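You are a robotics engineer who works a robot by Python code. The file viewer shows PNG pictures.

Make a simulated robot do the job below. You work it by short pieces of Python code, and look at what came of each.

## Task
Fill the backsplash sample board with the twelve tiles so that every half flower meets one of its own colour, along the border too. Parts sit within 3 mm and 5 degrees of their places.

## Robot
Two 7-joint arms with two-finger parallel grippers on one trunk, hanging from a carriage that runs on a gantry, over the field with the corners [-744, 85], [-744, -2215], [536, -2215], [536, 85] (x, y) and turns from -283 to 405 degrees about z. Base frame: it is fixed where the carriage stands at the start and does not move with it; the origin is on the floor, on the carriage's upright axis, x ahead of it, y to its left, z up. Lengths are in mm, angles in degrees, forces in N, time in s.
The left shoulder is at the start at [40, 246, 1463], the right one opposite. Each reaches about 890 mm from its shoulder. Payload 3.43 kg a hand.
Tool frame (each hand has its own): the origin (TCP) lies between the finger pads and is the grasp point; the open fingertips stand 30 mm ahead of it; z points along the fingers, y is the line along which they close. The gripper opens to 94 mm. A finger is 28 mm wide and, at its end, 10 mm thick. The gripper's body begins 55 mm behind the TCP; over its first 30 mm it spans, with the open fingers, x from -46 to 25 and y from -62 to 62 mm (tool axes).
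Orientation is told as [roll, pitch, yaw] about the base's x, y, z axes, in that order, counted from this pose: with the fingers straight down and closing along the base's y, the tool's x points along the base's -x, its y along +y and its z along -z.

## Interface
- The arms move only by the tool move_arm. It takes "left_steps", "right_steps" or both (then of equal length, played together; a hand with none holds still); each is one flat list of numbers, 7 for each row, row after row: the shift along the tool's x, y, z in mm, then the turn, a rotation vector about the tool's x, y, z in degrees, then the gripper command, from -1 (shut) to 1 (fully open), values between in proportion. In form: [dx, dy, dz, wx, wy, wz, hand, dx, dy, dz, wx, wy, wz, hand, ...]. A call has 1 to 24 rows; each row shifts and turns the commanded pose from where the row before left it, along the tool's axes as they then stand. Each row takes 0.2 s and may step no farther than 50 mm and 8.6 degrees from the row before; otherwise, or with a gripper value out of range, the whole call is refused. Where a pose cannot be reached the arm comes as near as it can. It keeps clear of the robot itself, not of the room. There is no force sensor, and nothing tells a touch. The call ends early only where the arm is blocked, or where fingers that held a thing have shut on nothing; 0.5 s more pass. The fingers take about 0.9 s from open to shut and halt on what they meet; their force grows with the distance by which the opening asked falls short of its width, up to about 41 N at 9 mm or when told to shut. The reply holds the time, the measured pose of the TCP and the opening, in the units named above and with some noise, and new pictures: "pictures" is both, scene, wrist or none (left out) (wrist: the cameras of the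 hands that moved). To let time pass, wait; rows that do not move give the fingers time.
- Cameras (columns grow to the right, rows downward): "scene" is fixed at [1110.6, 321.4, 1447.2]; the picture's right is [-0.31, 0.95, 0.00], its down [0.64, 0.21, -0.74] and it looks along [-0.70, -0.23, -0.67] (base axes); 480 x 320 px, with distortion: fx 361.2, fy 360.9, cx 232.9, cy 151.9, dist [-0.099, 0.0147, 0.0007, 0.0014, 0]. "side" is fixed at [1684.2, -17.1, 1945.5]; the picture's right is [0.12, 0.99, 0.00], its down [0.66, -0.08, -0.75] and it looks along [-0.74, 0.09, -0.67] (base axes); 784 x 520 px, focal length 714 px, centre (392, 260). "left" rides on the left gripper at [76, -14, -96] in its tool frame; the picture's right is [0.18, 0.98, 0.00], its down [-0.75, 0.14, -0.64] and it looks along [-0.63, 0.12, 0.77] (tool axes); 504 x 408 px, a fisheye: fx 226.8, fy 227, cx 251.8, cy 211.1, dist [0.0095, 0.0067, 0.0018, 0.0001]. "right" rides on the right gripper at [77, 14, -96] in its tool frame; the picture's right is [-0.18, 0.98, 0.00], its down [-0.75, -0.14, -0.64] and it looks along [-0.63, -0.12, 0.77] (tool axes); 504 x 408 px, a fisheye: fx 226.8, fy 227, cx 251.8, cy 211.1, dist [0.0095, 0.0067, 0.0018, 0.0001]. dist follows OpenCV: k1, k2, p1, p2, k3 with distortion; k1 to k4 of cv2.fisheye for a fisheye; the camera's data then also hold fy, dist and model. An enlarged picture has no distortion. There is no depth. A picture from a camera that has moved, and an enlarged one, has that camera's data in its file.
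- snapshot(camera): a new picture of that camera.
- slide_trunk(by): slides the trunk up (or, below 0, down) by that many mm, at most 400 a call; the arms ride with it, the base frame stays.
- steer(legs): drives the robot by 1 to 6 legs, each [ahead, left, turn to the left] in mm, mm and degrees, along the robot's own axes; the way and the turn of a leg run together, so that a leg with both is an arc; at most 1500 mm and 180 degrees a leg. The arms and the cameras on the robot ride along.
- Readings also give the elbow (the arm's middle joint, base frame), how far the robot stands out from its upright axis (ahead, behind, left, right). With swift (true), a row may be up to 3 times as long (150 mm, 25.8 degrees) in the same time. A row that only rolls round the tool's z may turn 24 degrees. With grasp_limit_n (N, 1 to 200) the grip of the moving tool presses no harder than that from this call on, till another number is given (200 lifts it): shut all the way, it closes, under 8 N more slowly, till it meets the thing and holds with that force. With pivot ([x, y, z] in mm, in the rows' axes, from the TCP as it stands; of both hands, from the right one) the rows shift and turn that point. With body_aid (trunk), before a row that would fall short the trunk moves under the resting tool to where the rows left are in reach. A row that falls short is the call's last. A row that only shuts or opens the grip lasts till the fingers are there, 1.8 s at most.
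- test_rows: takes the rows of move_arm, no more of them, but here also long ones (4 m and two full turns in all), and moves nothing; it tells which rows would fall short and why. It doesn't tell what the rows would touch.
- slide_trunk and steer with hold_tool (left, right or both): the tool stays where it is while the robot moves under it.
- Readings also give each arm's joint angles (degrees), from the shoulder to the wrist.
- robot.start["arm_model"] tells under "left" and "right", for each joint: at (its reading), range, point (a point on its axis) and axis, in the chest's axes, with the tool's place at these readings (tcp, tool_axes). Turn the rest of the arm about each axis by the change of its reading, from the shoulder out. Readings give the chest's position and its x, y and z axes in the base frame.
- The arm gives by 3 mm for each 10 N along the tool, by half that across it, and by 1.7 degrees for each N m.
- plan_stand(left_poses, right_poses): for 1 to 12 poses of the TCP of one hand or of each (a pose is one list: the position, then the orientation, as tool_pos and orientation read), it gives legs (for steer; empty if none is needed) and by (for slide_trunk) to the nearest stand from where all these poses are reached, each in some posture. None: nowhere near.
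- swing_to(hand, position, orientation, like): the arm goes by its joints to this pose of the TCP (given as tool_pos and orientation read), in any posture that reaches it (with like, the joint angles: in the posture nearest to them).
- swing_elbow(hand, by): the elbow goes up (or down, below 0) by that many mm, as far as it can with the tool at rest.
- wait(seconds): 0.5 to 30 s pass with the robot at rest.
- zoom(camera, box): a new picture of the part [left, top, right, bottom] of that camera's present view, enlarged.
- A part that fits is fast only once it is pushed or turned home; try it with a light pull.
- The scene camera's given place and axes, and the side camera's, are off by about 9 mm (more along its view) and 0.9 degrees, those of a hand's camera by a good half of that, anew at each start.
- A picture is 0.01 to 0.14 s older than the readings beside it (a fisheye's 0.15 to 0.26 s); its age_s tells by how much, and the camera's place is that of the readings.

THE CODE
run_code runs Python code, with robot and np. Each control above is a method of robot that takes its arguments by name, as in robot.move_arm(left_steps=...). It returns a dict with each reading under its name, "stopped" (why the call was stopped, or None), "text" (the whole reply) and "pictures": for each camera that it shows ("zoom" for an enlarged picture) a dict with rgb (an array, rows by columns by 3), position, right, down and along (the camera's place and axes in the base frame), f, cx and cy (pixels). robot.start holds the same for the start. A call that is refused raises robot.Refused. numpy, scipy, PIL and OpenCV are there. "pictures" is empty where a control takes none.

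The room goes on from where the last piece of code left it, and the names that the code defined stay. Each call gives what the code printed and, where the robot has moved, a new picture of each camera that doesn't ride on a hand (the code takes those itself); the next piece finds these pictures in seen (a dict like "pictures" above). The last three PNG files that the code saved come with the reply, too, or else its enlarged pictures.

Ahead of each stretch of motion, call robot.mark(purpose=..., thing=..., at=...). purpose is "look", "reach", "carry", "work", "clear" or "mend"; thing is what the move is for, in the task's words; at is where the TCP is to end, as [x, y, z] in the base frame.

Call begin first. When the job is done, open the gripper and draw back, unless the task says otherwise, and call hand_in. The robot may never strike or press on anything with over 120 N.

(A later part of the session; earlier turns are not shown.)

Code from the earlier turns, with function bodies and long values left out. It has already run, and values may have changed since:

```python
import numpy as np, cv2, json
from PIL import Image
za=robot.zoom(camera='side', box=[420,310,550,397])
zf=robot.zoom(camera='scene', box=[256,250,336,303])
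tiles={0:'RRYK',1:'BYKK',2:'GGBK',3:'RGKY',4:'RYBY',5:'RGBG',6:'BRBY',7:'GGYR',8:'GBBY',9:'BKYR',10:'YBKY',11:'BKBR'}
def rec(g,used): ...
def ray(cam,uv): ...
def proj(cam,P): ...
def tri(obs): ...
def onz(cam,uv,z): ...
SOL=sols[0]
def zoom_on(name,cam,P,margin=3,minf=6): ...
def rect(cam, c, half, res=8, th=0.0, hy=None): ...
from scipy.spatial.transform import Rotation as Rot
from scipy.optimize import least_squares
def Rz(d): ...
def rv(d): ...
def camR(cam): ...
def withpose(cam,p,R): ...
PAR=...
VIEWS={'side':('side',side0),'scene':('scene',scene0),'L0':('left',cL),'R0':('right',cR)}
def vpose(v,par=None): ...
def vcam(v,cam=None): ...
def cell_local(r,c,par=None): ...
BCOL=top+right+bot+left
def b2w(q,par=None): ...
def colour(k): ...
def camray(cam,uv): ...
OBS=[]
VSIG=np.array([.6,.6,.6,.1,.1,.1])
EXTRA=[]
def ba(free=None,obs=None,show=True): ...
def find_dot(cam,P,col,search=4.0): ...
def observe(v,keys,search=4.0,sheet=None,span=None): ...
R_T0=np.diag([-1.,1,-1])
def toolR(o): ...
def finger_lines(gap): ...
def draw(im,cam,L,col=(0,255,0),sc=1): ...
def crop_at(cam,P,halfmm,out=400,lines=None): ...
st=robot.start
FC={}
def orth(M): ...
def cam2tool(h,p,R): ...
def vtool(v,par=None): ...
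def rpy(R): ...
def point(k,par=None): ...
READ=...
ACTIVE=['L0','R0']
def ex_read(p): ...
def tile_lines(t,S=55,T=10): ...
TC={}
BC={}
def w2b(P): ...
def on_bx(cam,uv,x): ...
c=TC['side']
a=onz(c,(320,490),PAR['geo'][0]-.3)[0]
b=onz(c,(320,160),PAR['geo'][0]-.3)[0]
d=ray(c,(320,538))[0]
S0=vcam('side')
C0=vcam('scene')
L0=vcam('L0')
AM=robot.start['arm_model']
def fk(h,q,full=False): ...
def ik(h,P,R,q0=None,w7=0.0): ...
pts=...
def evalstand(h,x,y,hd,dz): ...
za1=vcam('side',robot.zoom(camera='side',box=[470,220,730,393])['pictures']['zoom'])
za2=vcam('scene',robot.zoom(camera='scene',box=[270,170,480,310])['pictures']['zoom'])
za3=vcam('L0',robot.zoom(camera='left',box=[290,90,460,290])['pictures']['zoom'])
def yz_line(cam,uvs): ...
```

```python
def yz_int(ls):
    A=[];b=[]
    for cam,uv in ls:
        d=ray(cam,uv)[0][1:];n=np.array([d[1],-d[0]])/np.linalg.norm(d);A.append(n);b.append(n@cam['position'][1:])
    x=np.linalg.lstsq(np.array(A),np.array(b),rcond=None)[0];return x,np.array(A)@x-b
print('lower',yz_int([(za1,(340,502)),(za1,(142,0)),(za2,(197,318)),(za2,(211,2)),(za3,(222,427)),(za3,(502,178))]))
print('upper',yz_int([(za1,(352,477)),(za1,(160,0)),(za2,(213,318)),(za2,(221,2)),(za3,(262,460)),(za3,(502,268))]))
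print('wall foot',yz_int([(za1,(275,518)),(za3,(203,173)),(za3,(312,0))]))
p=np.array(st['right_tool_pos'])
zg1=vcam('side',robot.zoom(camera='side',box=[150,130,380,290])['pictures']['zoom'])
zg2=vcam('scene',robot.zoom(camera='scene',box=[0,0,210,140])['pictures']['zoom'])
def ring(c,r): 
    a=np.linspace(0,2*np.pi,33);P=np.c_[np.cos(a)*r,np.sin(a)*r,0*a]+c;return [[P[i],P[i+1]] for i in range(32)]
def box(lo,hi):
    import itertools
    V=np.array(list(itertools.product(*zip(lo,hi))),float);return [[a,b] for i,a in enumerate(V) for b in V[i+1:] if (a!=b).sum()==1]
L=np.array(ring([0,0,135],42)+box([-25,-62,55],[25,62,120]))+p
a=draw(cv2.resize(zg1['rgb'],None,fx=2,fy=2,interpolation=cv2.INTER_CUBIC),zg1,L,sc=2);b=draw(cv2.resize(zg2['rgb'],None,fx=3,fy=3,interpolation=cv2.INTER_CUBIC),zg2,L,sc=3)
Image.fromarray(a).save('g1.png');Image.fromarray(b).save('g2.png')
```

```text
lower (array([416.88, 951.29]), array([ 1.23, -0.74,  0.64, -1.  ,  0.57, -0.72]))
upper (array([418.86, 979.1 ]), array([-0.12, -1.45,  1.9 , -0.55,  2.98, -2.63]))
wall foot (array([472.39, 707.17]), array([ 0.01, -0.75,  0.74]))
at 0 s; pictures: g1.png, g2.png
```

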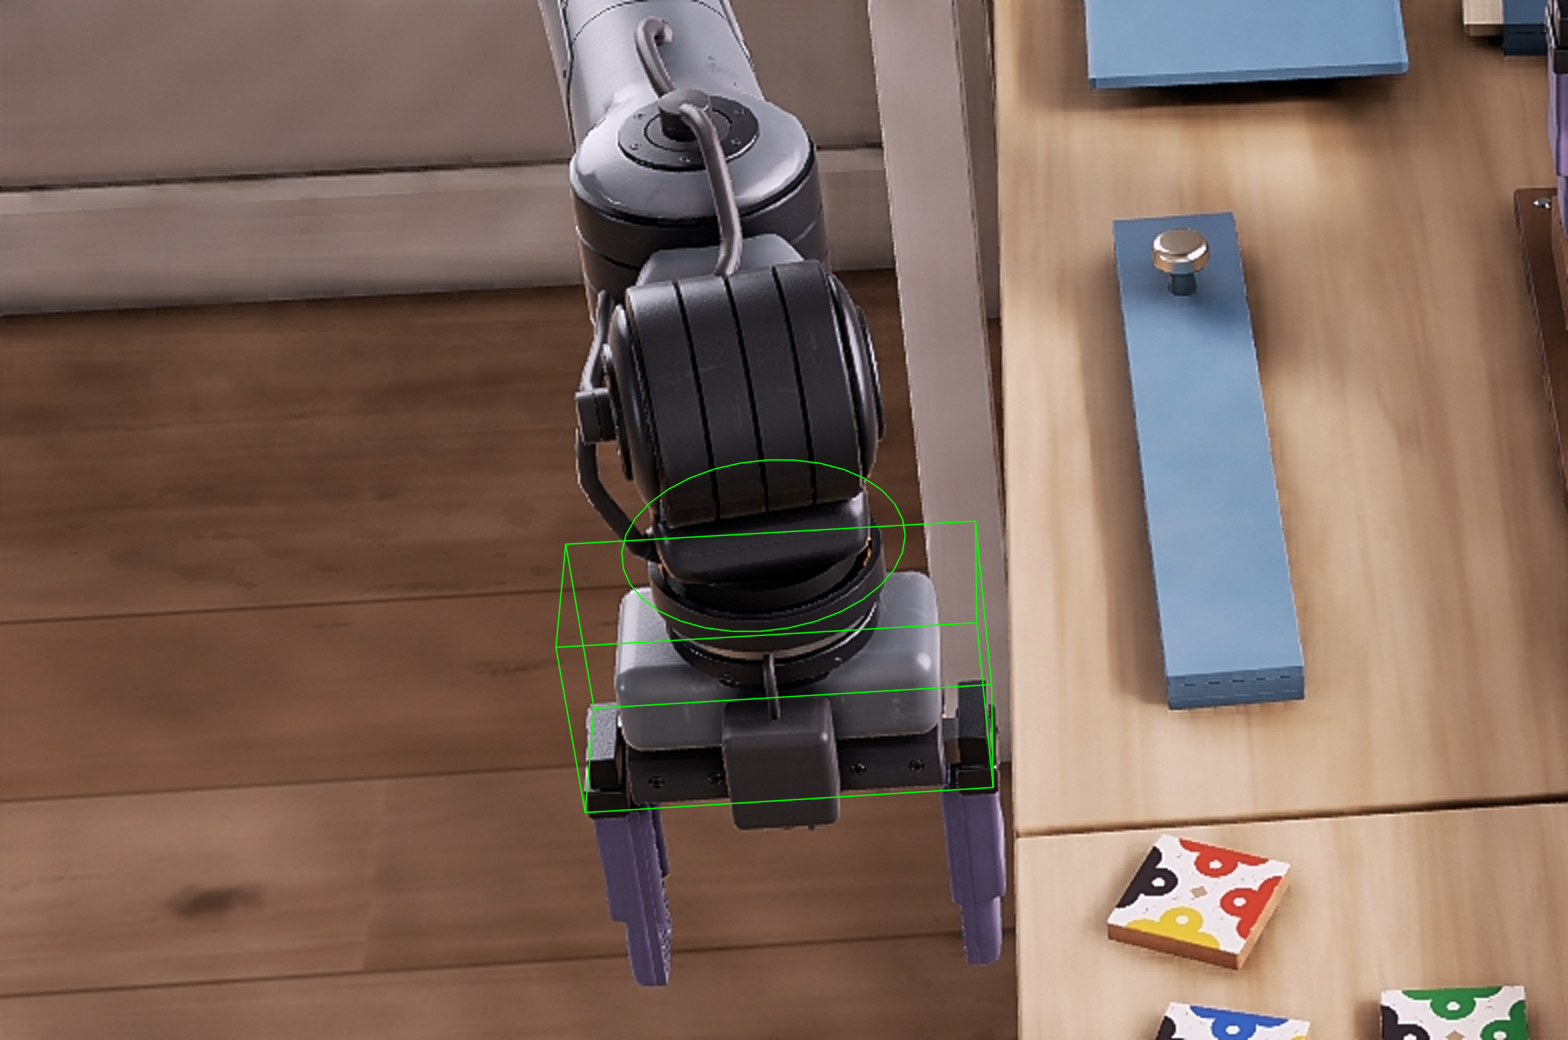

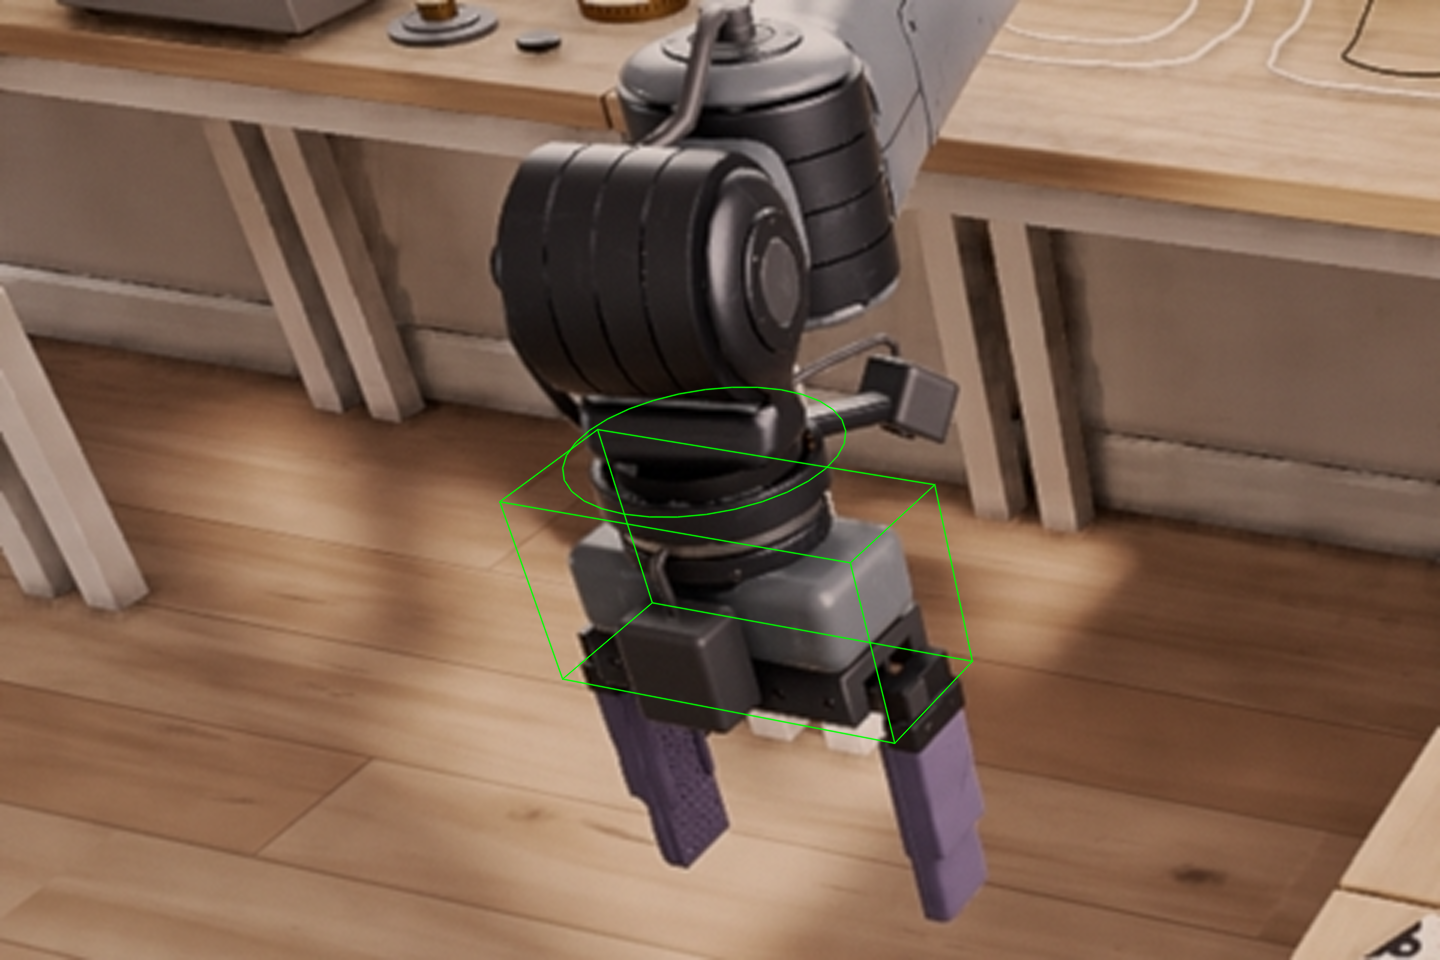

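```python
def gcmd(mm): return float(np.clip(2*mm/94-1,-1,1))
def mkrows(p0,R0,poses,grips):
    rows=[];p,R=np.array(p0,float),R0
    if np.isscalar(grips): grips=[grips]*len(poses)
    for (p1,R1),g in zip(poses,grips):
        d=R.T@(p1-p);w=np.degrees(Rot.from_matrix(R.T@R1).as_rotvec())
        assert np.linalg.norm(d)<=50 and np.linalg.norm(w)<=8.6,(d,w)
        rows+=[float(round(x,4)) for x in(*d,*w,g)];p,R=p1,R1
    return rows
def ss(u): u=np.clip(u,0,1);return u*u*(3-2*u)
LOG=[]
def show(r):
    LOG.append({k:v for k,v in r.items() if k not in('pictures','text')})
    print('t',r['t'],'stopped',r['stopped'],r['right_tool_pos'],r['right_orientation'],'gap',r['right_finger_gap'],'q',r['right_joint angles'],'chest',r.get('chest position'),'L',r.get('left_tool_pos'))
p0,_=vtool('R0');R0_=toolR([0,0,0]);p1=np.array([388.,-174,958]);n=8
poses=[(p0+(p1-p0)*ss(i/n),toolR([0,0,-24.5*ss(i/n)])) for i in range(1,n+1)]
robot.mark(purpose='reach',thing='first tile (blue, red, blue, yellow)',at=[464,183,745])
r=robot.move_arm(right_steps=mkrows(p0,R0_,poses,gcmd(72)));show(r)
if r['stopped'] is None:
    r=robot.steer(legs=[[66.8,-388.8,90]]);show(r);print(r['text'])
```

```text
t 2.1 stopped None [388.9, -174.4, 956.9] [0.0, -0.3, -24.4] gap 72.1 q [-5.4, 4.1, -16.7, 105.1, 14.3, -98.8, 27.3] chest [0.7, 1.1, 1463.6] L [255.4, 192.4, 1014.5]
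t 6.4 stopped None [467.9, 178.8, 956.6] [-0.1, -0.2, 64.9] gap 72.1 q [-5.4, 4.1, -16.7, 105.1, 14.2, -98.8, 27.3] chest [289.7, -206.1, 1463.3] L [99.3, 51.9, 1014.8]
t: 6.4
left_tool_pos: [99.3, 51.9, 1014.8]
left_orientation: [0.1, 0.1, 89.3]
left_finger_gap: 93.9
left_joint angles: [-28.1, 6.7, -12.2, 132.2, 0.2, -103.3, 13.7]
left_elbow: [10.8, -297.9, 1150.5]
right_tool_pos: [467.9, 178.8, 956.6]
right_orientation: [-0.1, -0.2, 64.9]
right_finger_gap: 72.1
right_joint angles: [-5.4, 4.1, -16.7, 105.1, 14.2, -98.8, 27.3]
right_elbow: [549.5, -172.0, 1123.2]
trunk travel left (down, up): [-616.0, 165.0]
robot x, y, heading: [284.1, -211.3, 89.4]
stands out: [436.0, 162.0, 339.0, 322.0]
chest position: [289.7, -206.1, 1463.3]
chest axes: [[0.0118, 0.9999, -0.0001], [-0.9999, 0.0118, 0.0], [0.0, 0.0001, 1.0]]
cut short: leg 1
at 6 s; pictures: scene, side
```

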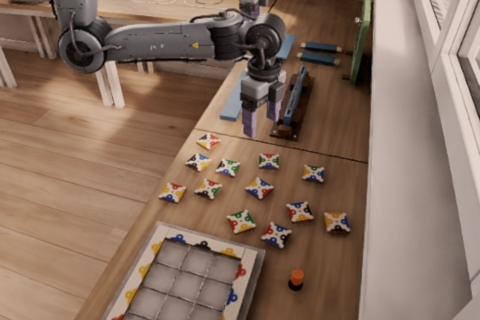

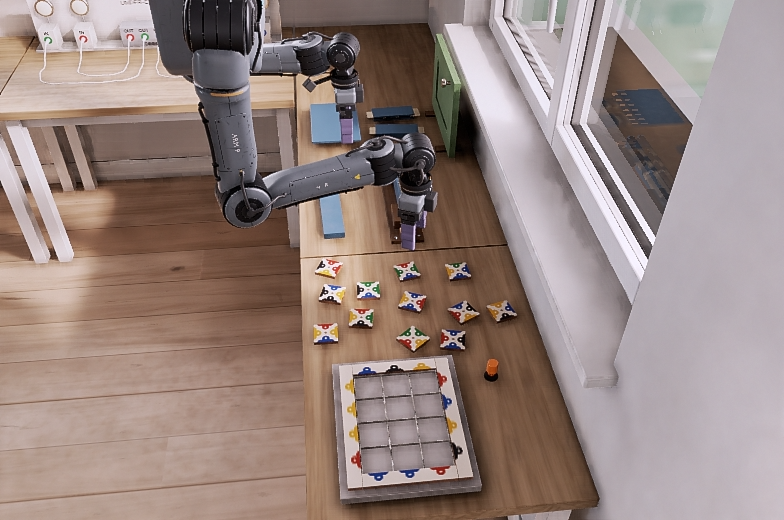

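```python
NV=[0]
ONTABLE=set(range(12));PLACED=[]
def static_keys():
    return [('t%d'%t,i) for t in sorted(ONTABLE) for i in range(4)]+[('b',i) for i in range(14)]+[('p%d'%t,i) for t in PLACED for i in range(4)]
def newview(r,keys=None,sheet=None,search=4.0):
    NV[0]+=1;v='R%d'%NV[0];s=robot.snapshot(camera='right')['pictures']['right']
    VIEWS[v]=('right',s);PAR['v'+v]=np.zeros(6);READ[v]=(np.array(r['right_tool_pos']),toolR(r['right_orientation']))
    n=observe(v,keys or static_keys(),search=search,sheet=sheet,span=110)
    return v
def pnp(v,extra=[]):
    global VSIG
    sv,se=VSIG,list(EXTRA);VSIG=np.array([2,2,2,.4,.4,.4]);EXTRA.clear()
    try: SD,e=ba(['v'+v]+extra,[o for o in OBS if o[0]==v or o[1][0] in extra])
    finally: VSIG=sv;EXTRA[:]=se
    p,R=vtool(v);print(v,'tool',p,rpy(R),'sd',SD['v'+v],'minus reading',p-READ[v][0],rpy(R)-rpy(READ[v][1]))
    return p,R
v=newview(r,sheet='sh.png');pnp(v);ACTIVE.append(v)
r=robot.slide_trunk(by=-160);show(r)
v=newview(r,sheet='sh2.png');pnp(v);ACTIVE.append(v)
Image.fromarray(VIEWS[v][1]['rgb']).resize((1008,816),Image.LANCZOS).save('r.png')
```

```text
R1 54 rms sig 0.54  mm 0.063 max 0.13 [-2.07  1.61 -0.   -0.05 -0.03  0.08]
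R1 tool [467.58 179.38 957.92] [-0.07 -0.23 65.06] sd [0.07 0.12 0.06 0.02 0.01 0.01] minus reading [-0.32  0.58  1.32] [ 0.03 -0.03  0.16]
t 8.9 stopped None [469.2, 178.2, 797.6] [-0.1, -0.3, 64.9] gap 72.1 q [-5.4, 4.2, -16.7, 105.2, 14.3, -98.9, 27.2] chest [288.3, -205.6, 1303.7] L [98.8, 50.8, 854.9]
R2 32 rms sig 0.53  mm 0.051 max 0.10 [-1.99  0.36  0.65 -0.09  0.01  0.01]
R2 tool [467.73 178.88 798.93] [-0.03 -0.2  65.  ] sd [0.05 0.07 0.05 0.02 0.01 0.01] minus reading [-1.47  0.68  1.33] [0.07 0.1  0.1 ]
at 9 s; pictures: scene, side, sh.png, sh2.png, r.png
```

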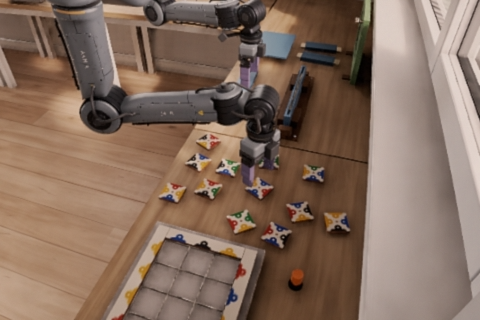

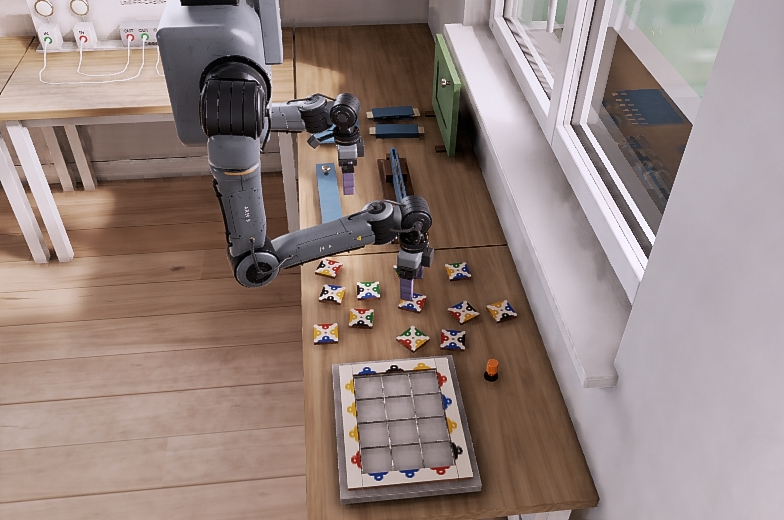

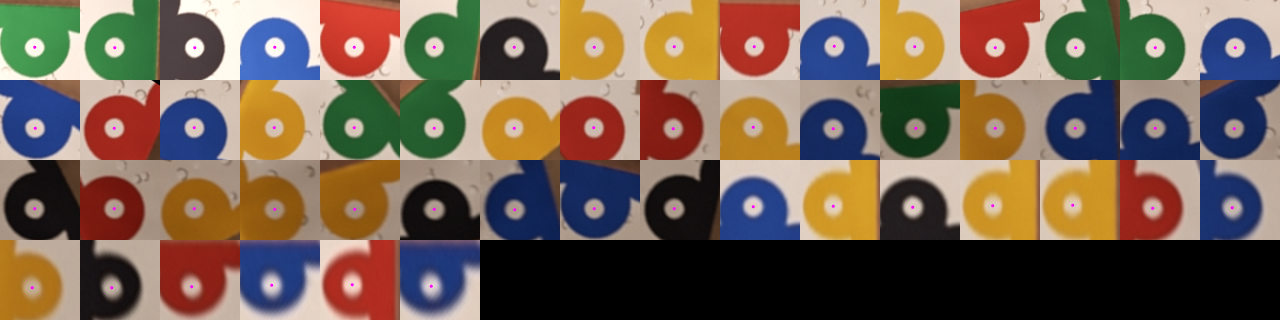

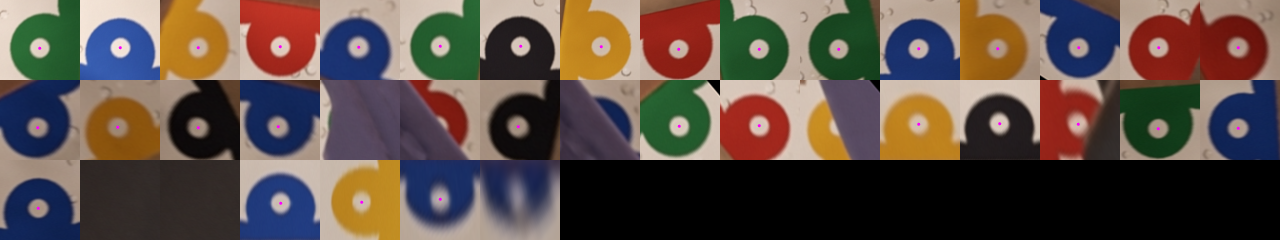

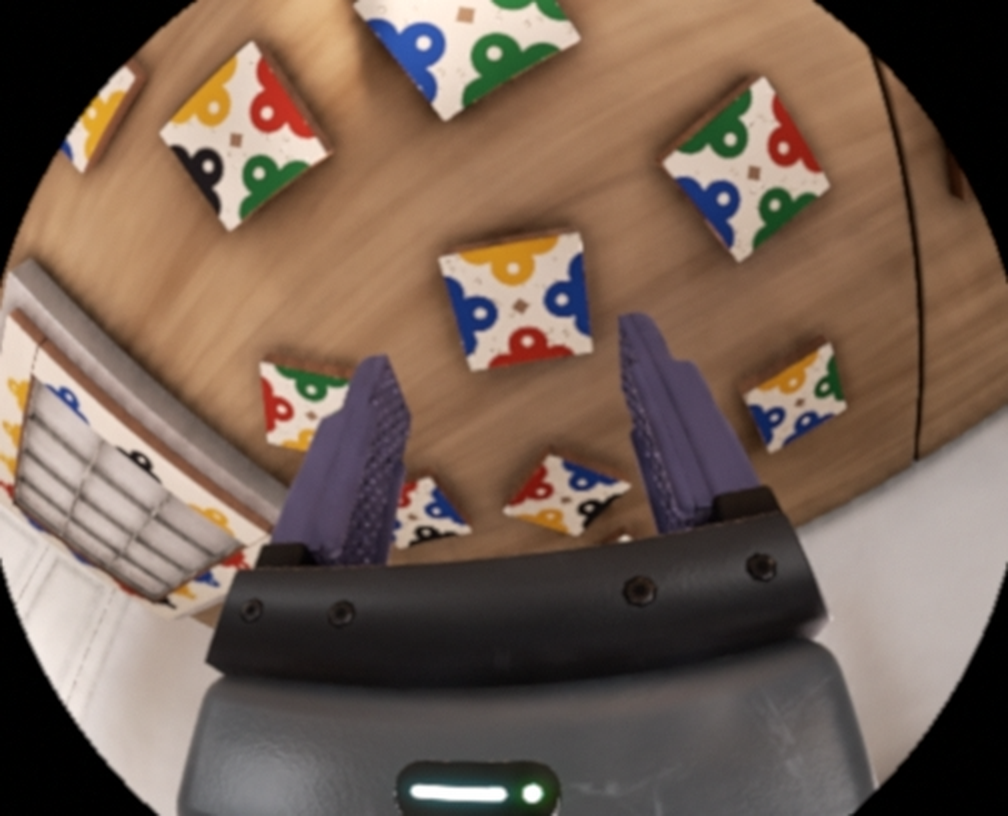

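```python
VSIG=np.array([.9,.9,.8,.1,.1,.1])
SD,e=ba()
for k in('right','geo','board','t6'): print(k,PAR[k],SD[k])
def fingersheet(v,gap,name='fing.png',extra=None):
    p,R=vtool(v);L=finger_lines(gap)@R.T+p;rows_=[]
    if extra is not None: L=np.concatenate([L,extra])
    for s in(-1,1):
        row=[]
        for w in('side','scene',v):
            P=p+R@np.array([0,s*(gap/2+5),24]);z=vcam(w,zoom_on(VIEWS[w][0],vcam(w),[P]))
            c,im=crop_at(z,P,24,480,L);FC[v,s,w]=c;row.append(im)
        rows_.append(np.hstack(row))
    Image.fromarray(np.vstack(rows_)).save(name)
fingersheet('R2',73.2)
CELL={t:(k//3,k%3,q) for k,(t,q,e_) in enumerate(SOL)}
def trap(u,a=0.15):
    u=np.clip(u,0,1);vm=1/(1-a)
    return np.where(u<a,vm*u*u/(2*a),np.where(u>1-a,1-vm*(1-u)**2/(2*a),vm*(u-a/2)))
def Ryaw(yaw,tilt=(0,0)): return rv([tilt[0],tilt[1],0])@Rz(yaw)@R_T0
def split(R,near):
    zt=-R[:,2];ax=np.cross([0,0,1.],zt);s=np.linalg.norm(ax);w=np.degrees(np.arcsin(s))*ax/max(s,1e-12)
    M=rv(w).T@R@R_T0.T;y=np.degrees(np.arctan2(M[1,0],M[0,0]));y=near+(y-near+180)%360-180
    return y,w[:2]
def arc(p0,y0,t0,p1,y1,t1,ztop,n=None):
    dist=np.linalg.norm((p1-p0)[:2])
    n=n or int(min(24,max(10,np.ceil(abs(y1-y0)/7.2)+2,np.ceil(dist/30)+3)))
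    P=[];up=min(5,n/2);dn=min(5,n/2)
    a=float(np.clip(1-abs(y1-y0)/(n-1)/8.45,0.01,0.25))
    for i in range(1,n+1):
        h=trap((i-1.5)/(n-2.0),0.35);w=float(trap((i-1)/(n-1),a))
        z=p0[2]+(ztop-p0[2])*np.sin(np.pi/2*min(1,i/up))**1.5-(ztop-p1[2])*ss((i-(n-dn))/dn)
        P.append((np.r_[(p0+(p1-p0)*h)[:2],z],Ryaw(y0+(y1-y0)*w,np.array(t0)+(np.array(t1)-t0)*w)))
    return P
p,R=vtool('R2');y,tl=split(R,65);print(p,y,tl)
tg=b2w(cell_local(2,1))+[0,0,45]
P=arc(p,y,tl,tg,180.15,(0,0),815)
print(len(P),robot.test_rows(right_steps=mkrows(p,R,P,gcmd(72))))
```

```text
L0 44 rms sig 0.69  mm 0.107 max 0.26 [ 0.63 -0.86  0.27  0.06  0.01  0.03]
R0 29 rms sig 0.70  mm 0.162 max 0.74 [ 0.02 -0.72 -1.23  0.04 -0.01 -0.03]
R1 54 rms sig 0.43  mm 0.051 max 0.12 [-1.35  1.1  -0.6  -0.01 -0.02  0.04]
R2 32 rms sig 0.44  mm 0.042 max 0.10 [-1.28 -0.16  0.02 -0.05  0.01 -0.04]
scene 62 rms sig 0.47  mm 0.103 max 0.41 
side 66 rms sig 0.30  mm 0.067 max 0.38 
right [-1.48 -5.02  0.6  -0.3   0.1  -0.02] [0.21 0.24 0.28 0.05 0.06 0.07]
geo [719.5   17.23  60.06  12.81  13.69  47.77] [0.42 0.03 0.09 0.05 0.14 0.12]
board [821.62 112.06   0.08 742.56] [0.62 0.57 0.07 0.4 ]
t6 [464.56 182.87 -24.63] [0.33 0.32 0.12]
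[468.48 178.39 798.34] 64.96098872114402 [ 0.21 -0.11]
18 {'stopped': None, 'text': "right hand would fall short: row 7, 8, 9, 10, 11, 12, 13 (row 7: the arm would meet the robot's body; short by 28.0 mm and 7.0 degrees; another posture of the arm reaches the last pose; with body_aid the robot looks for a place from which the rows are in reach)", 'right hand would fall short': "row 7, 8, 9, 10, 11, 12, 13 (row 7: the arm would meet the robot's body; short by 28.0 mm and 7.0 degrees; another posture of the arm reaches the last pose; with body_aid the robot looks for a place from which the rows are in reach)", 'pictures': {}}
at 9 s; pictures: scene, side, fing.png
```

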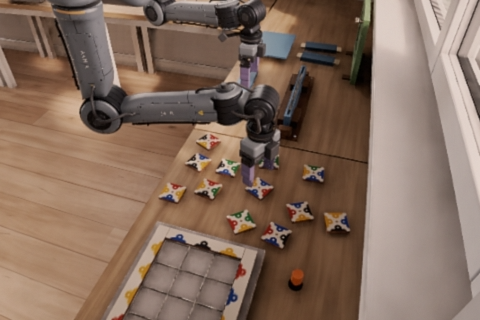

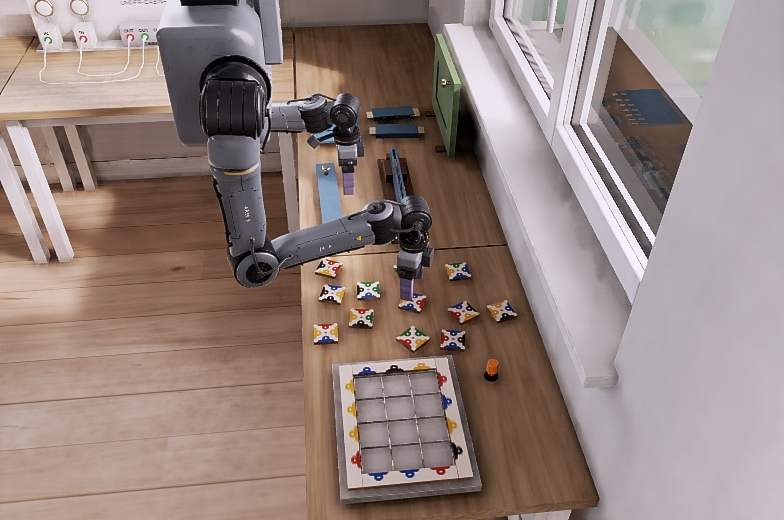

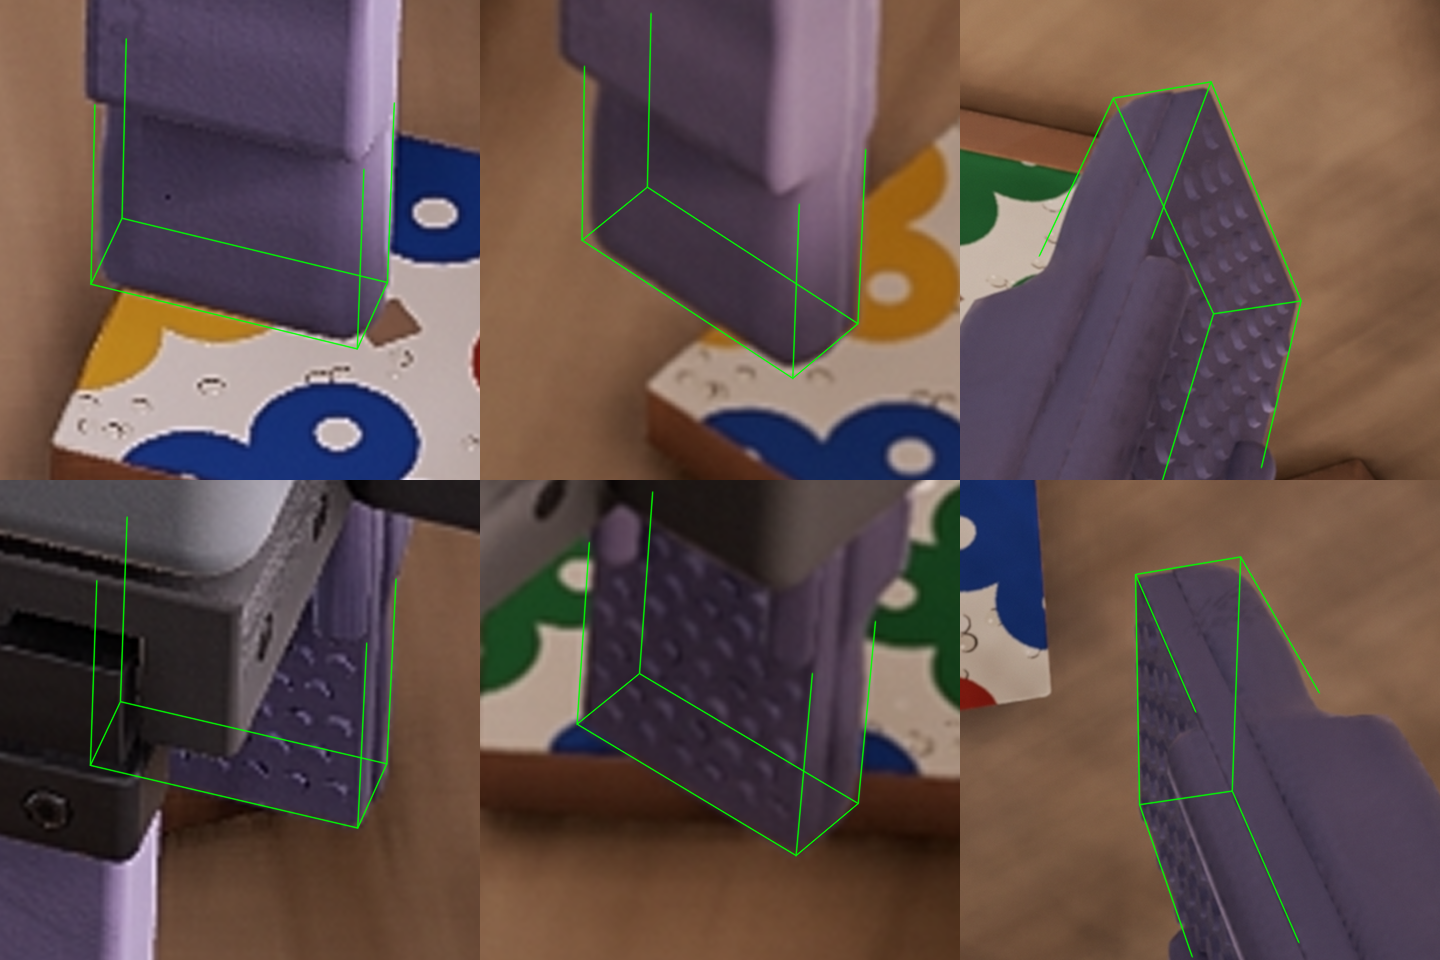

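```python
def longrows(p0,R0,poses,g=0.5):
    rows=[];p,R=np.array(p0,float),R0
    for p1,R1 in poses:
        p1=np.array(p1,float);d=R.T@(p1-p);w=np.degrees(Rot.from_matrix(R.T@R1).as_rotvec());rows+=[float(round(x,4)) for x in(*d,*w,g)];p,R=p1,R1
    return rows
def tst(wp):
    return robot.test_rows(right_steps=longrows(p,R,[(w[:3],Ryaw(w[3],w[4:6] if len(w)>4 else(0,0))) for w in wp]))['text'][:230]
print('a',tst([(850,112,800,65)]))
print('b',tst([(468,178,798,180)]))
print('c',tst([(468,178,815,180)]))
print('d',tst([(600,155,815,65),(600,155,815,180)]))
print('e',tst([(600,155,790,65),(600,155,790,180)]))
print('f',tst([(850,112,800,65),(850,112,800,180)]))
print('g',tst([(850,112,800,180)]))
print('h',tst([(468,178,798,-24.6),(850,112,800,90)]))
for zt in(800,805,810):
    P=arc(p,y,tl,tg,180.15,(0,0),zt);print(zt,robot.test_rows(right_steps=mkrows(p,R,P,gcmd(72)))['text'][:200])
```

```text
a every row is in reach
b every row is in reach
c every row is in reach
d right hand would fall short: row 2 (row 2: the arm would meet the robot's body; short by 0.0 mm and 98.0 degrees; another posture of the arm reaches the last pose; with body_aid the robot looks for a place from which the rows are 
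e every row is in reach
f every row is in reach
g every row is in reach
h every row is in reach
800 every row is in reach
805 every row is in reach
810 every row is in reach
at 9 s; pictures: scene, side
```

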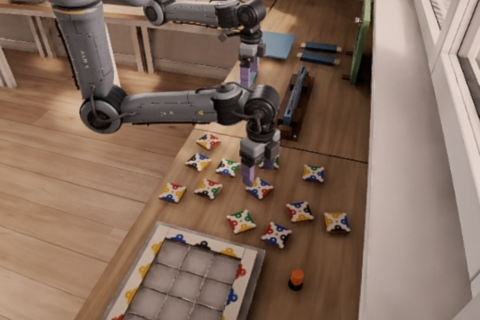

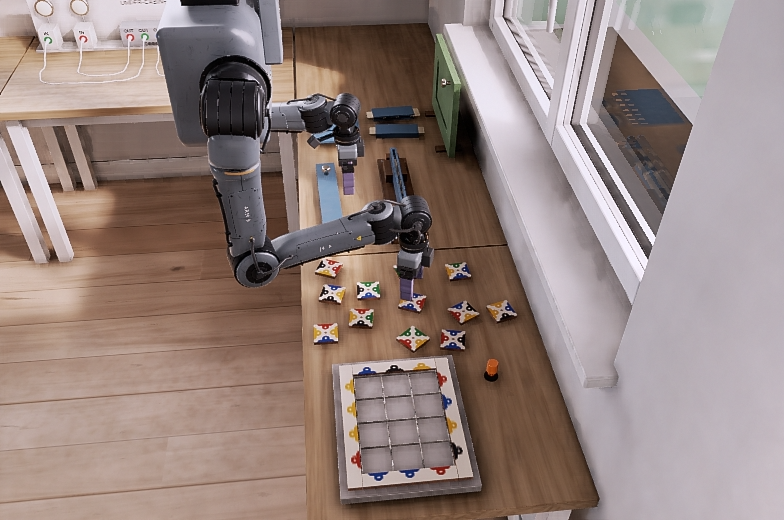

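```python
def line(p0,R0,p1,R1,n,lead=1.6):
    w=Rot.from_matrix(R1@R0.T).as_rotvec();P=[]
    for i in range(1,n+1):
        h=ss(i/n*lead);z=ss(i/n)
        P.append((p0+(p1-p0)*np.array([h,h,z]),Rot.from_rotvec(w*h).as_matrix()@R0))
    return P
DEPTH=4.7
def grasp_pose(t,near,depth=None):
    q=PAR['t%d'%t];yaw=q[2]+90*np.round((near-q[2])/90)
    return np.array([q[0],q[1],PAR['geo'][0]-0.3-(depth or DEPTH)+30]),yaw
def near_keys(r,rad=260):
    c=np.array(r['right_tool_pos']);return [k for k in static_keys() if np.linalg.norm((point(k)-c)[:2])<rad]
t=6;pg,yg=grasp_pose(t,65);print(pg,yg)
robot.mark(purpose='reach',thing='tile (blue, red, blue, yellow)',at=[round(float(a),1) for a in pg])
r=robot.move_arm(right_steps=mkrows(p,R,line(p,R,pg,Ryaw(yg),5),gcmd(72)));show(r)
v=newview(r,near_keys(r));p,R=pnp(v);print('err',p-pg,split(R,yg))
fingersheet(v,73.2)
```

```text
[464.56 182.87 744.5 ] 65.36831179179617
t 10.2 stopped None [465.0, 183.4, 749.5] [0.6, -0.1, 65.7] gap 71.4 q [-5.3, 1.1, -14.5, 96.5, 13.3, -90.8, 24.8] chest [288.7, -205.9, 1304.1] L [100.2, 51.0, 852.8]
R3 17 rms sig 0.54  mm 0.049 max 0.08 [-3.2  -0.25 -0.39 -0.07 -0.61 -0.14]
R3 tool [464.61 183.19 749.65] [-0.03 -0.1  65.49] sd [0.08 0.07 0.05 0.02 0.03 0.01] minus reading [-0.39 -0.21  0.15] [-0.63  0.   -0.21]
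err [0.05 0.33 5.14] (np.float64(65.48758928181448), array([ 0.08, -0.07]))
at 10 s; pictures: scene, side, fing.png
```

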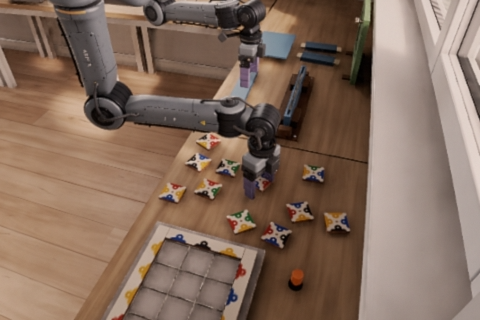

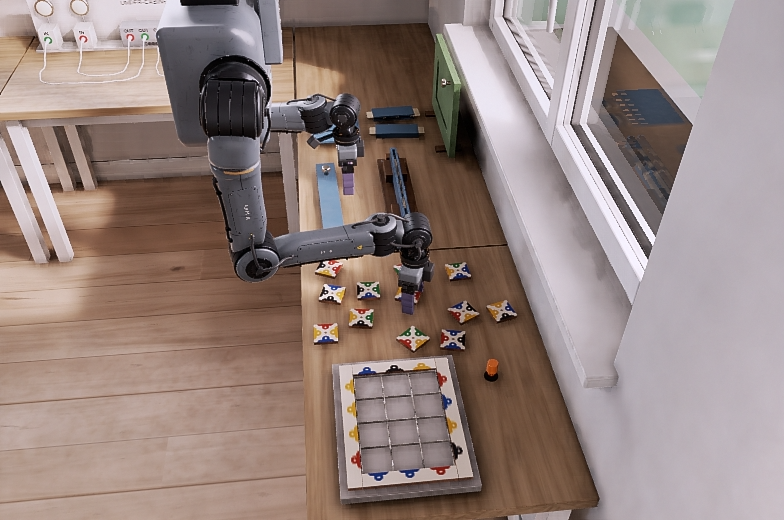

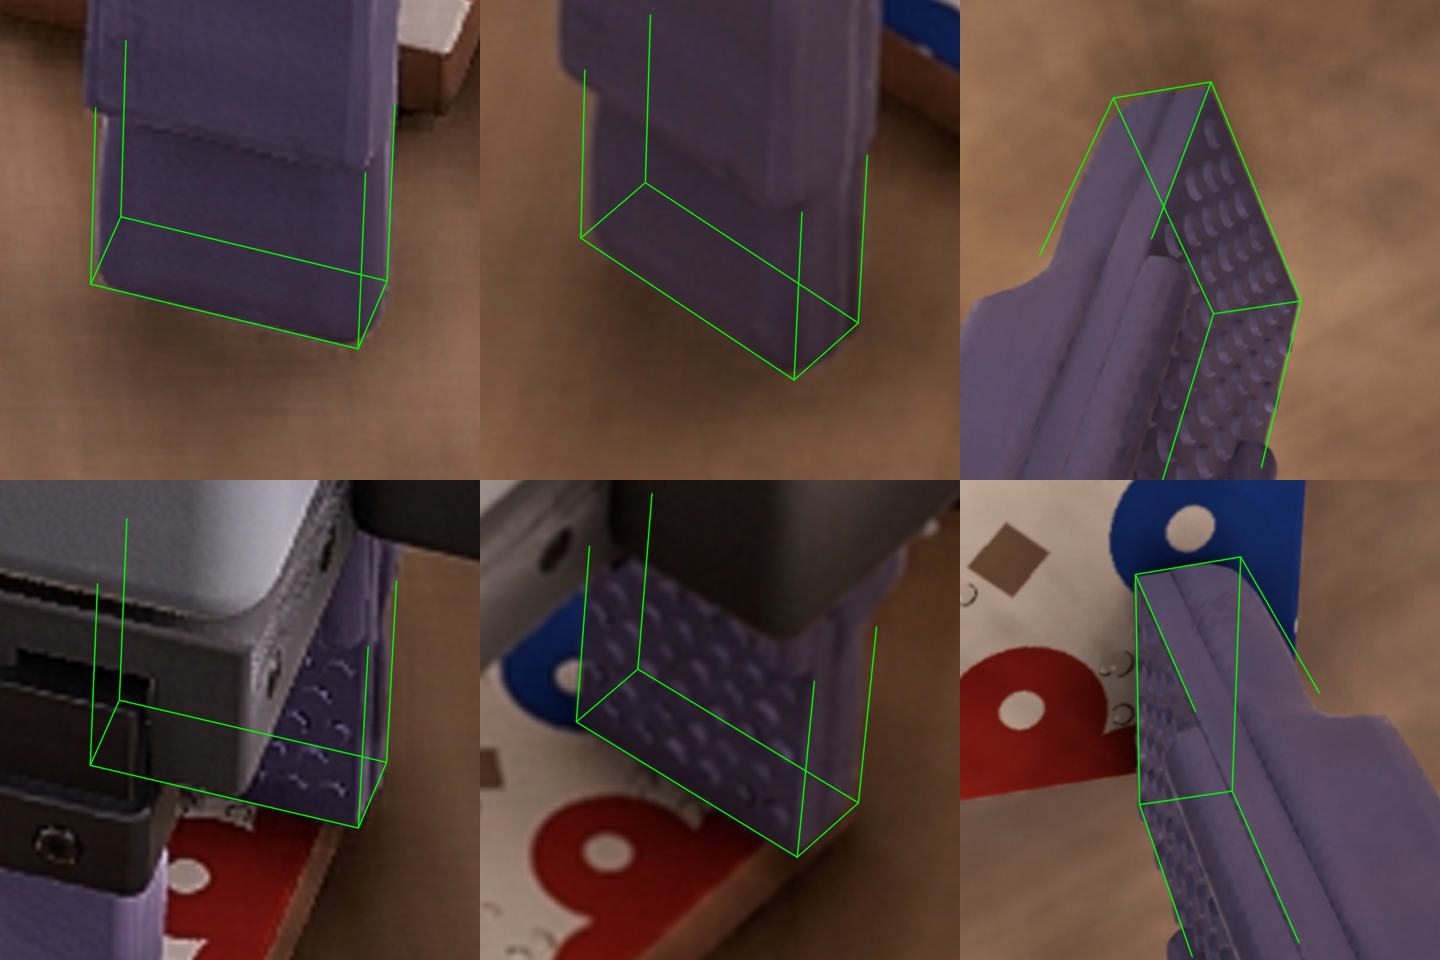

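```python
ims=[]
for w in('R2','R3'):
    c=vcam(w);im=cv2.resize(c['rgb'],None,fx=2,fy=2,interpolation=cv2.INTER_CUBIC)
    for t in range(12): draw(im,c,tile_lines(t,56,9),sc=2)
    ims.append(im)
Image.fromarray(np.hstack(ims)).save('cmp.png')
print([o[1] for o in OBS if o[0]=='R3'])
out=[]
for w in('side','scene'):
    P=point(('t6',4));z=vcam(w,zoom_on(w,vcam(w),[P]));c,im=crop_at(z,P,70,700,tile_lines(6,56,9));out.append(im)
Image.fromarray(np.hstack(out)).save('t6.png')
```

```text
[('t2', 1), ('t2', 2), ('t3', 0), ('t3', 1), ('t3', 2), ('t3', 3), ('t5', 0), ('t5', 3), ('t5', 1), ('t5', 2), ('t8', 3), ('t8', 0), ('t7', 0), ('t7', 3), ('t7', 2), ('t8', 1), ('t8', 2)]
at 10 s; pictures: t6.png
```

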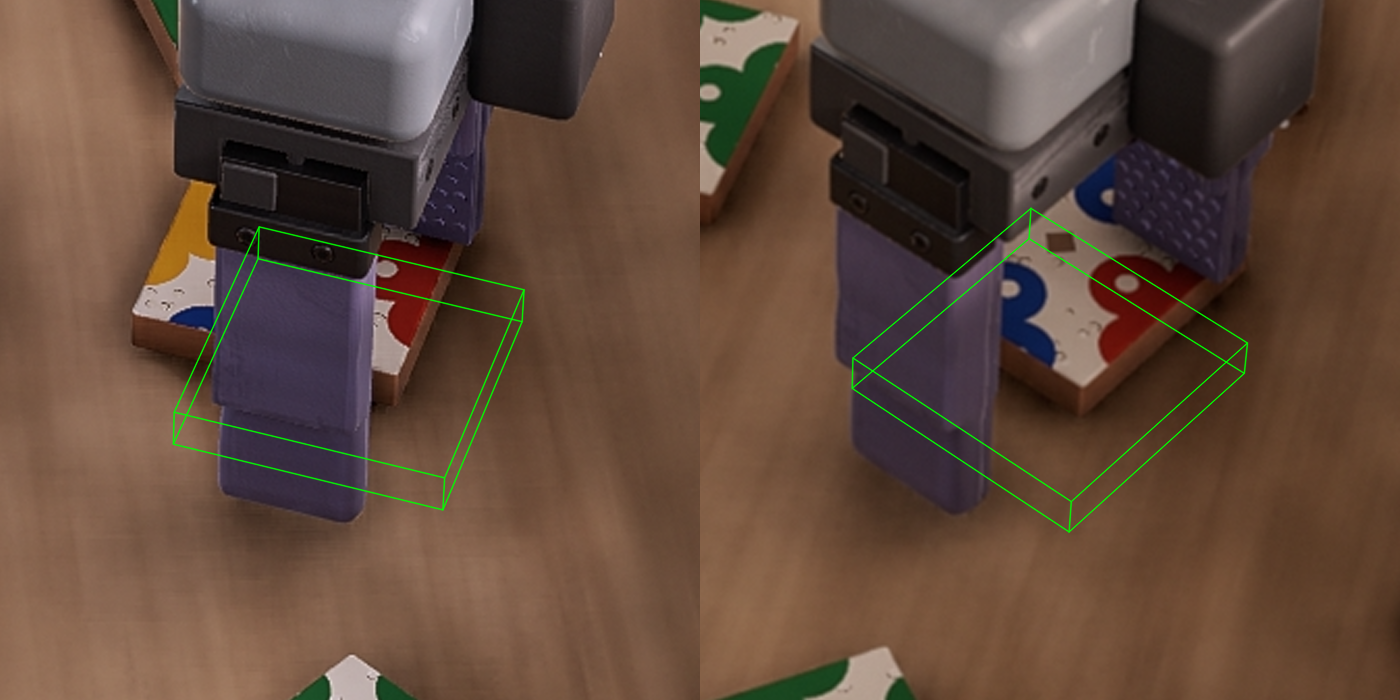

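View /workdir/runs/start0/cmp.png

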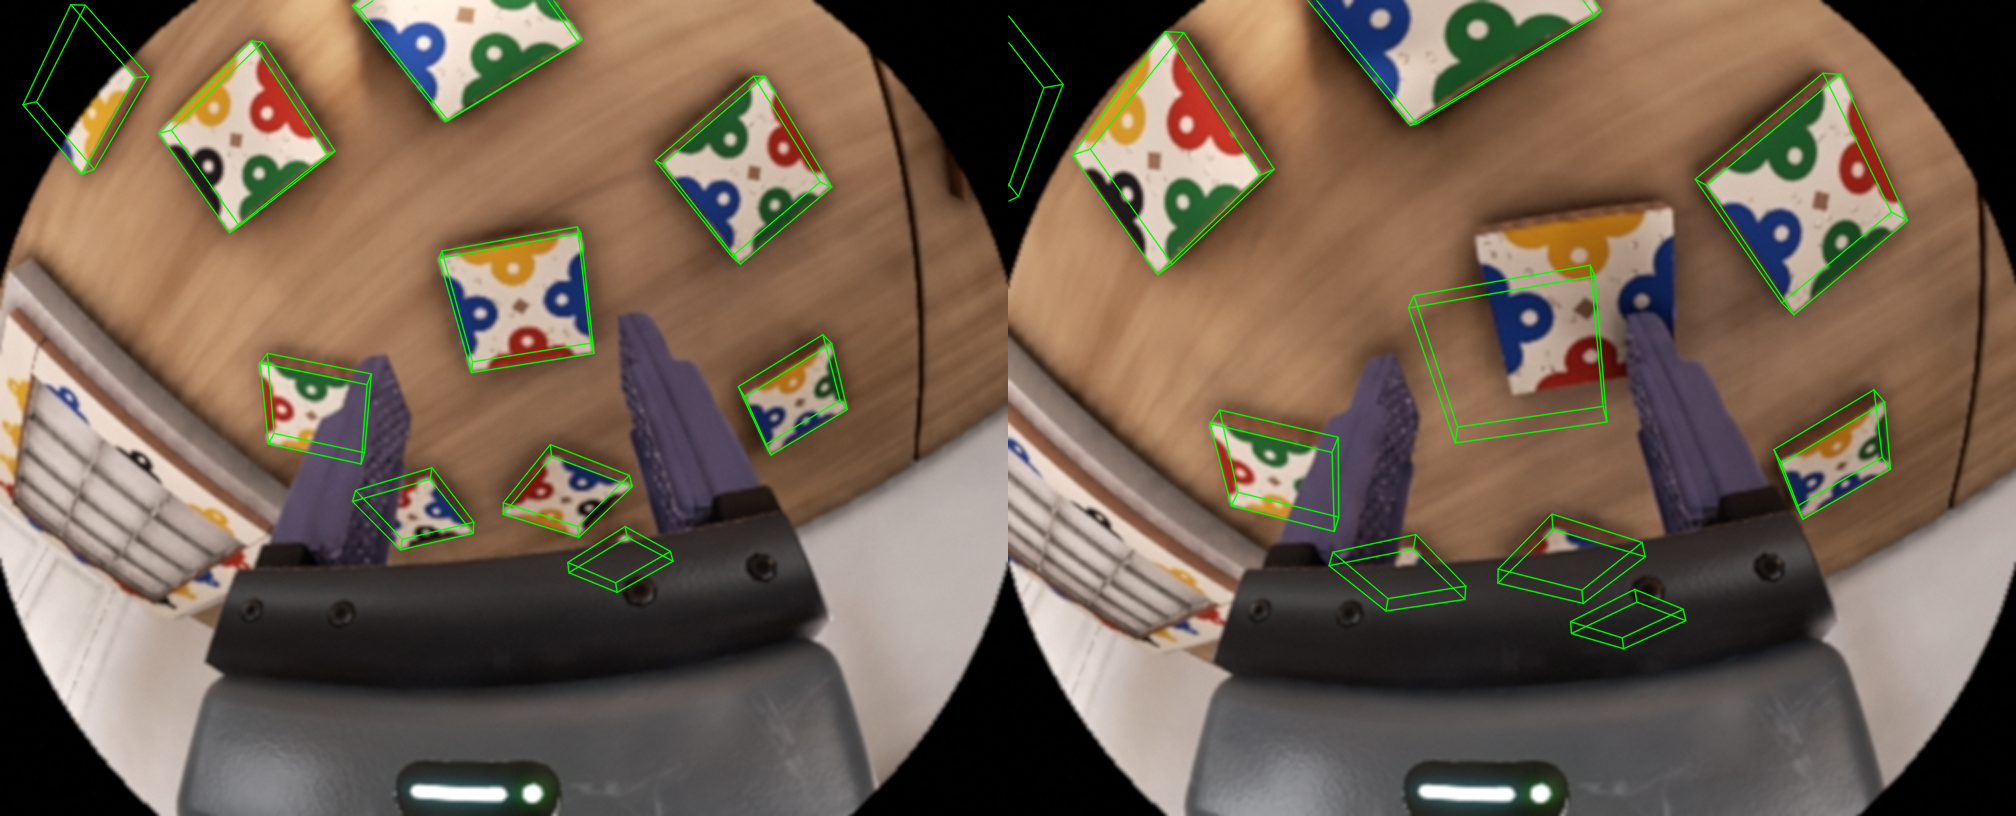

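```python
EPOCH=[0]
def retire(name):
    EPOCH[0]+=1;new='%s_%d'%(name,EPOCH[0]);PAR[new]=PAR[name].copy()
    OBS[:]=[(o[0],(new,o[1][1]),o[2],o[3]) if o[1][0]==name else o for o in OBS]
def colour(k):
    return BCOL[k[1]] if k[0]=='b' else tiles[int(k[0][1:].split('_')[0])][k[1]]
retire('t6');PAR['t6'][:2]=onz(vcam('R3'),((1583-1008)/2-.25,308/2-.25),PAR['geo'][0])[0][:2]
observe('R3',[('t6',i) for i in range(4)],span=110);p,R=pnp('R3',['t6']);print(PAR['t6'],PAR['t6']-PAR['t6_1'])
TOUCH=30.2
def grasp_pose(t,near,depth=None):
    q=PAR['t%d'%t];yaw=q[2]+90*np.round((near-q[2])/90)
    return np.array([q[0],q[1],PAR['geo'][0]+TOUCH-(depth or DEPTH)]),yaw
pg,yg=grasp_pose(6,65);ph=pg+[0,0,15]
robot.mark(purpose='mend',thing='tile (blue, red, blue, yellow)',at=[round(float(a),1) for a in pg])
Rg=Ryaw(yg);P=[(p+[0,0,9],Rg),(p+[0,0,15],Rg)]+[(np.r_[(p+(ph-p)*ss(i/3))[:2],p[2]+15],Rg) for i in(1,2,3)]
r=robot.move_arm(right_steps=mkrows(p,R,P,gcmd(72)));show(r)
v=newview(r,near_keys(r));p,R=pnp(v);print('err',p-P[-1][0],split(R,yg));print([o[1] for o in OBS if o[0]==v])
```

```text
R3 21 rms sig 0.52  mm 0.046 max 0.08 [-3.2  -0.25 -0.39 -0.07 -0.61 -0.14]
R3 tool [464.61 183.19 749.65] [-0.03 -0.1  65.49] sd [0.08 0.07 0.05 0.02 0.03 0.01] minus reading [-0.39 -0.21  0.15] [-0.63 -0.   -0.21]
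[434.95 177.35 -24.14] [-29.61  -5.51   0.49]
t 11.6 stopped None [433.7, 177.6, 759.8] [-0.2, -0.1, 65.6] gap 71.9 q [-4.5, 2.6, -20.9, 97.8, 15.2, -92.8, 29.5] chest [288.3, -205.6, 1303.7] L [99.4, 51.0, 854.7]
R4 22 rms sig 1.64  mm 0.144 max 0.38 [ 3.17 -0.32 -0.36 -0.08 -0.02 -0.04]
R4 tool [439.15 177.5  758.44] [-0.03  0.   65.55] sd [0.07 0.08 0.06 0.03 0.03 0.01] minus reading [ 5.45 -0.1  -1.36] [ 0.17  0.1  -0.05]
err [ 4.2   0.15 -6.2 ] (np.float64(65.5491235605977), array([-0.01, -0.03]))
[('t2', 0), ('t2', 1), ('t2', 3), ('t2', 2), ('t6', 3), ('t3', 0), ('t6', 2), ('t3', 1), ('t3', 2), ('t3', 3), ('t5', 0), ('t5', 3), ('t5', 1), ('t5', 2), ('t6', 0), ('t8', 3), ('t8', 0), ('t8', 1), ('t6', 1), ('t7', 0), ('t7', 3), ('t7', 2)]
at 12 s; pictures: scene, side, 184_zoom.png, 185_zoom.png, 186_zoom.png
```

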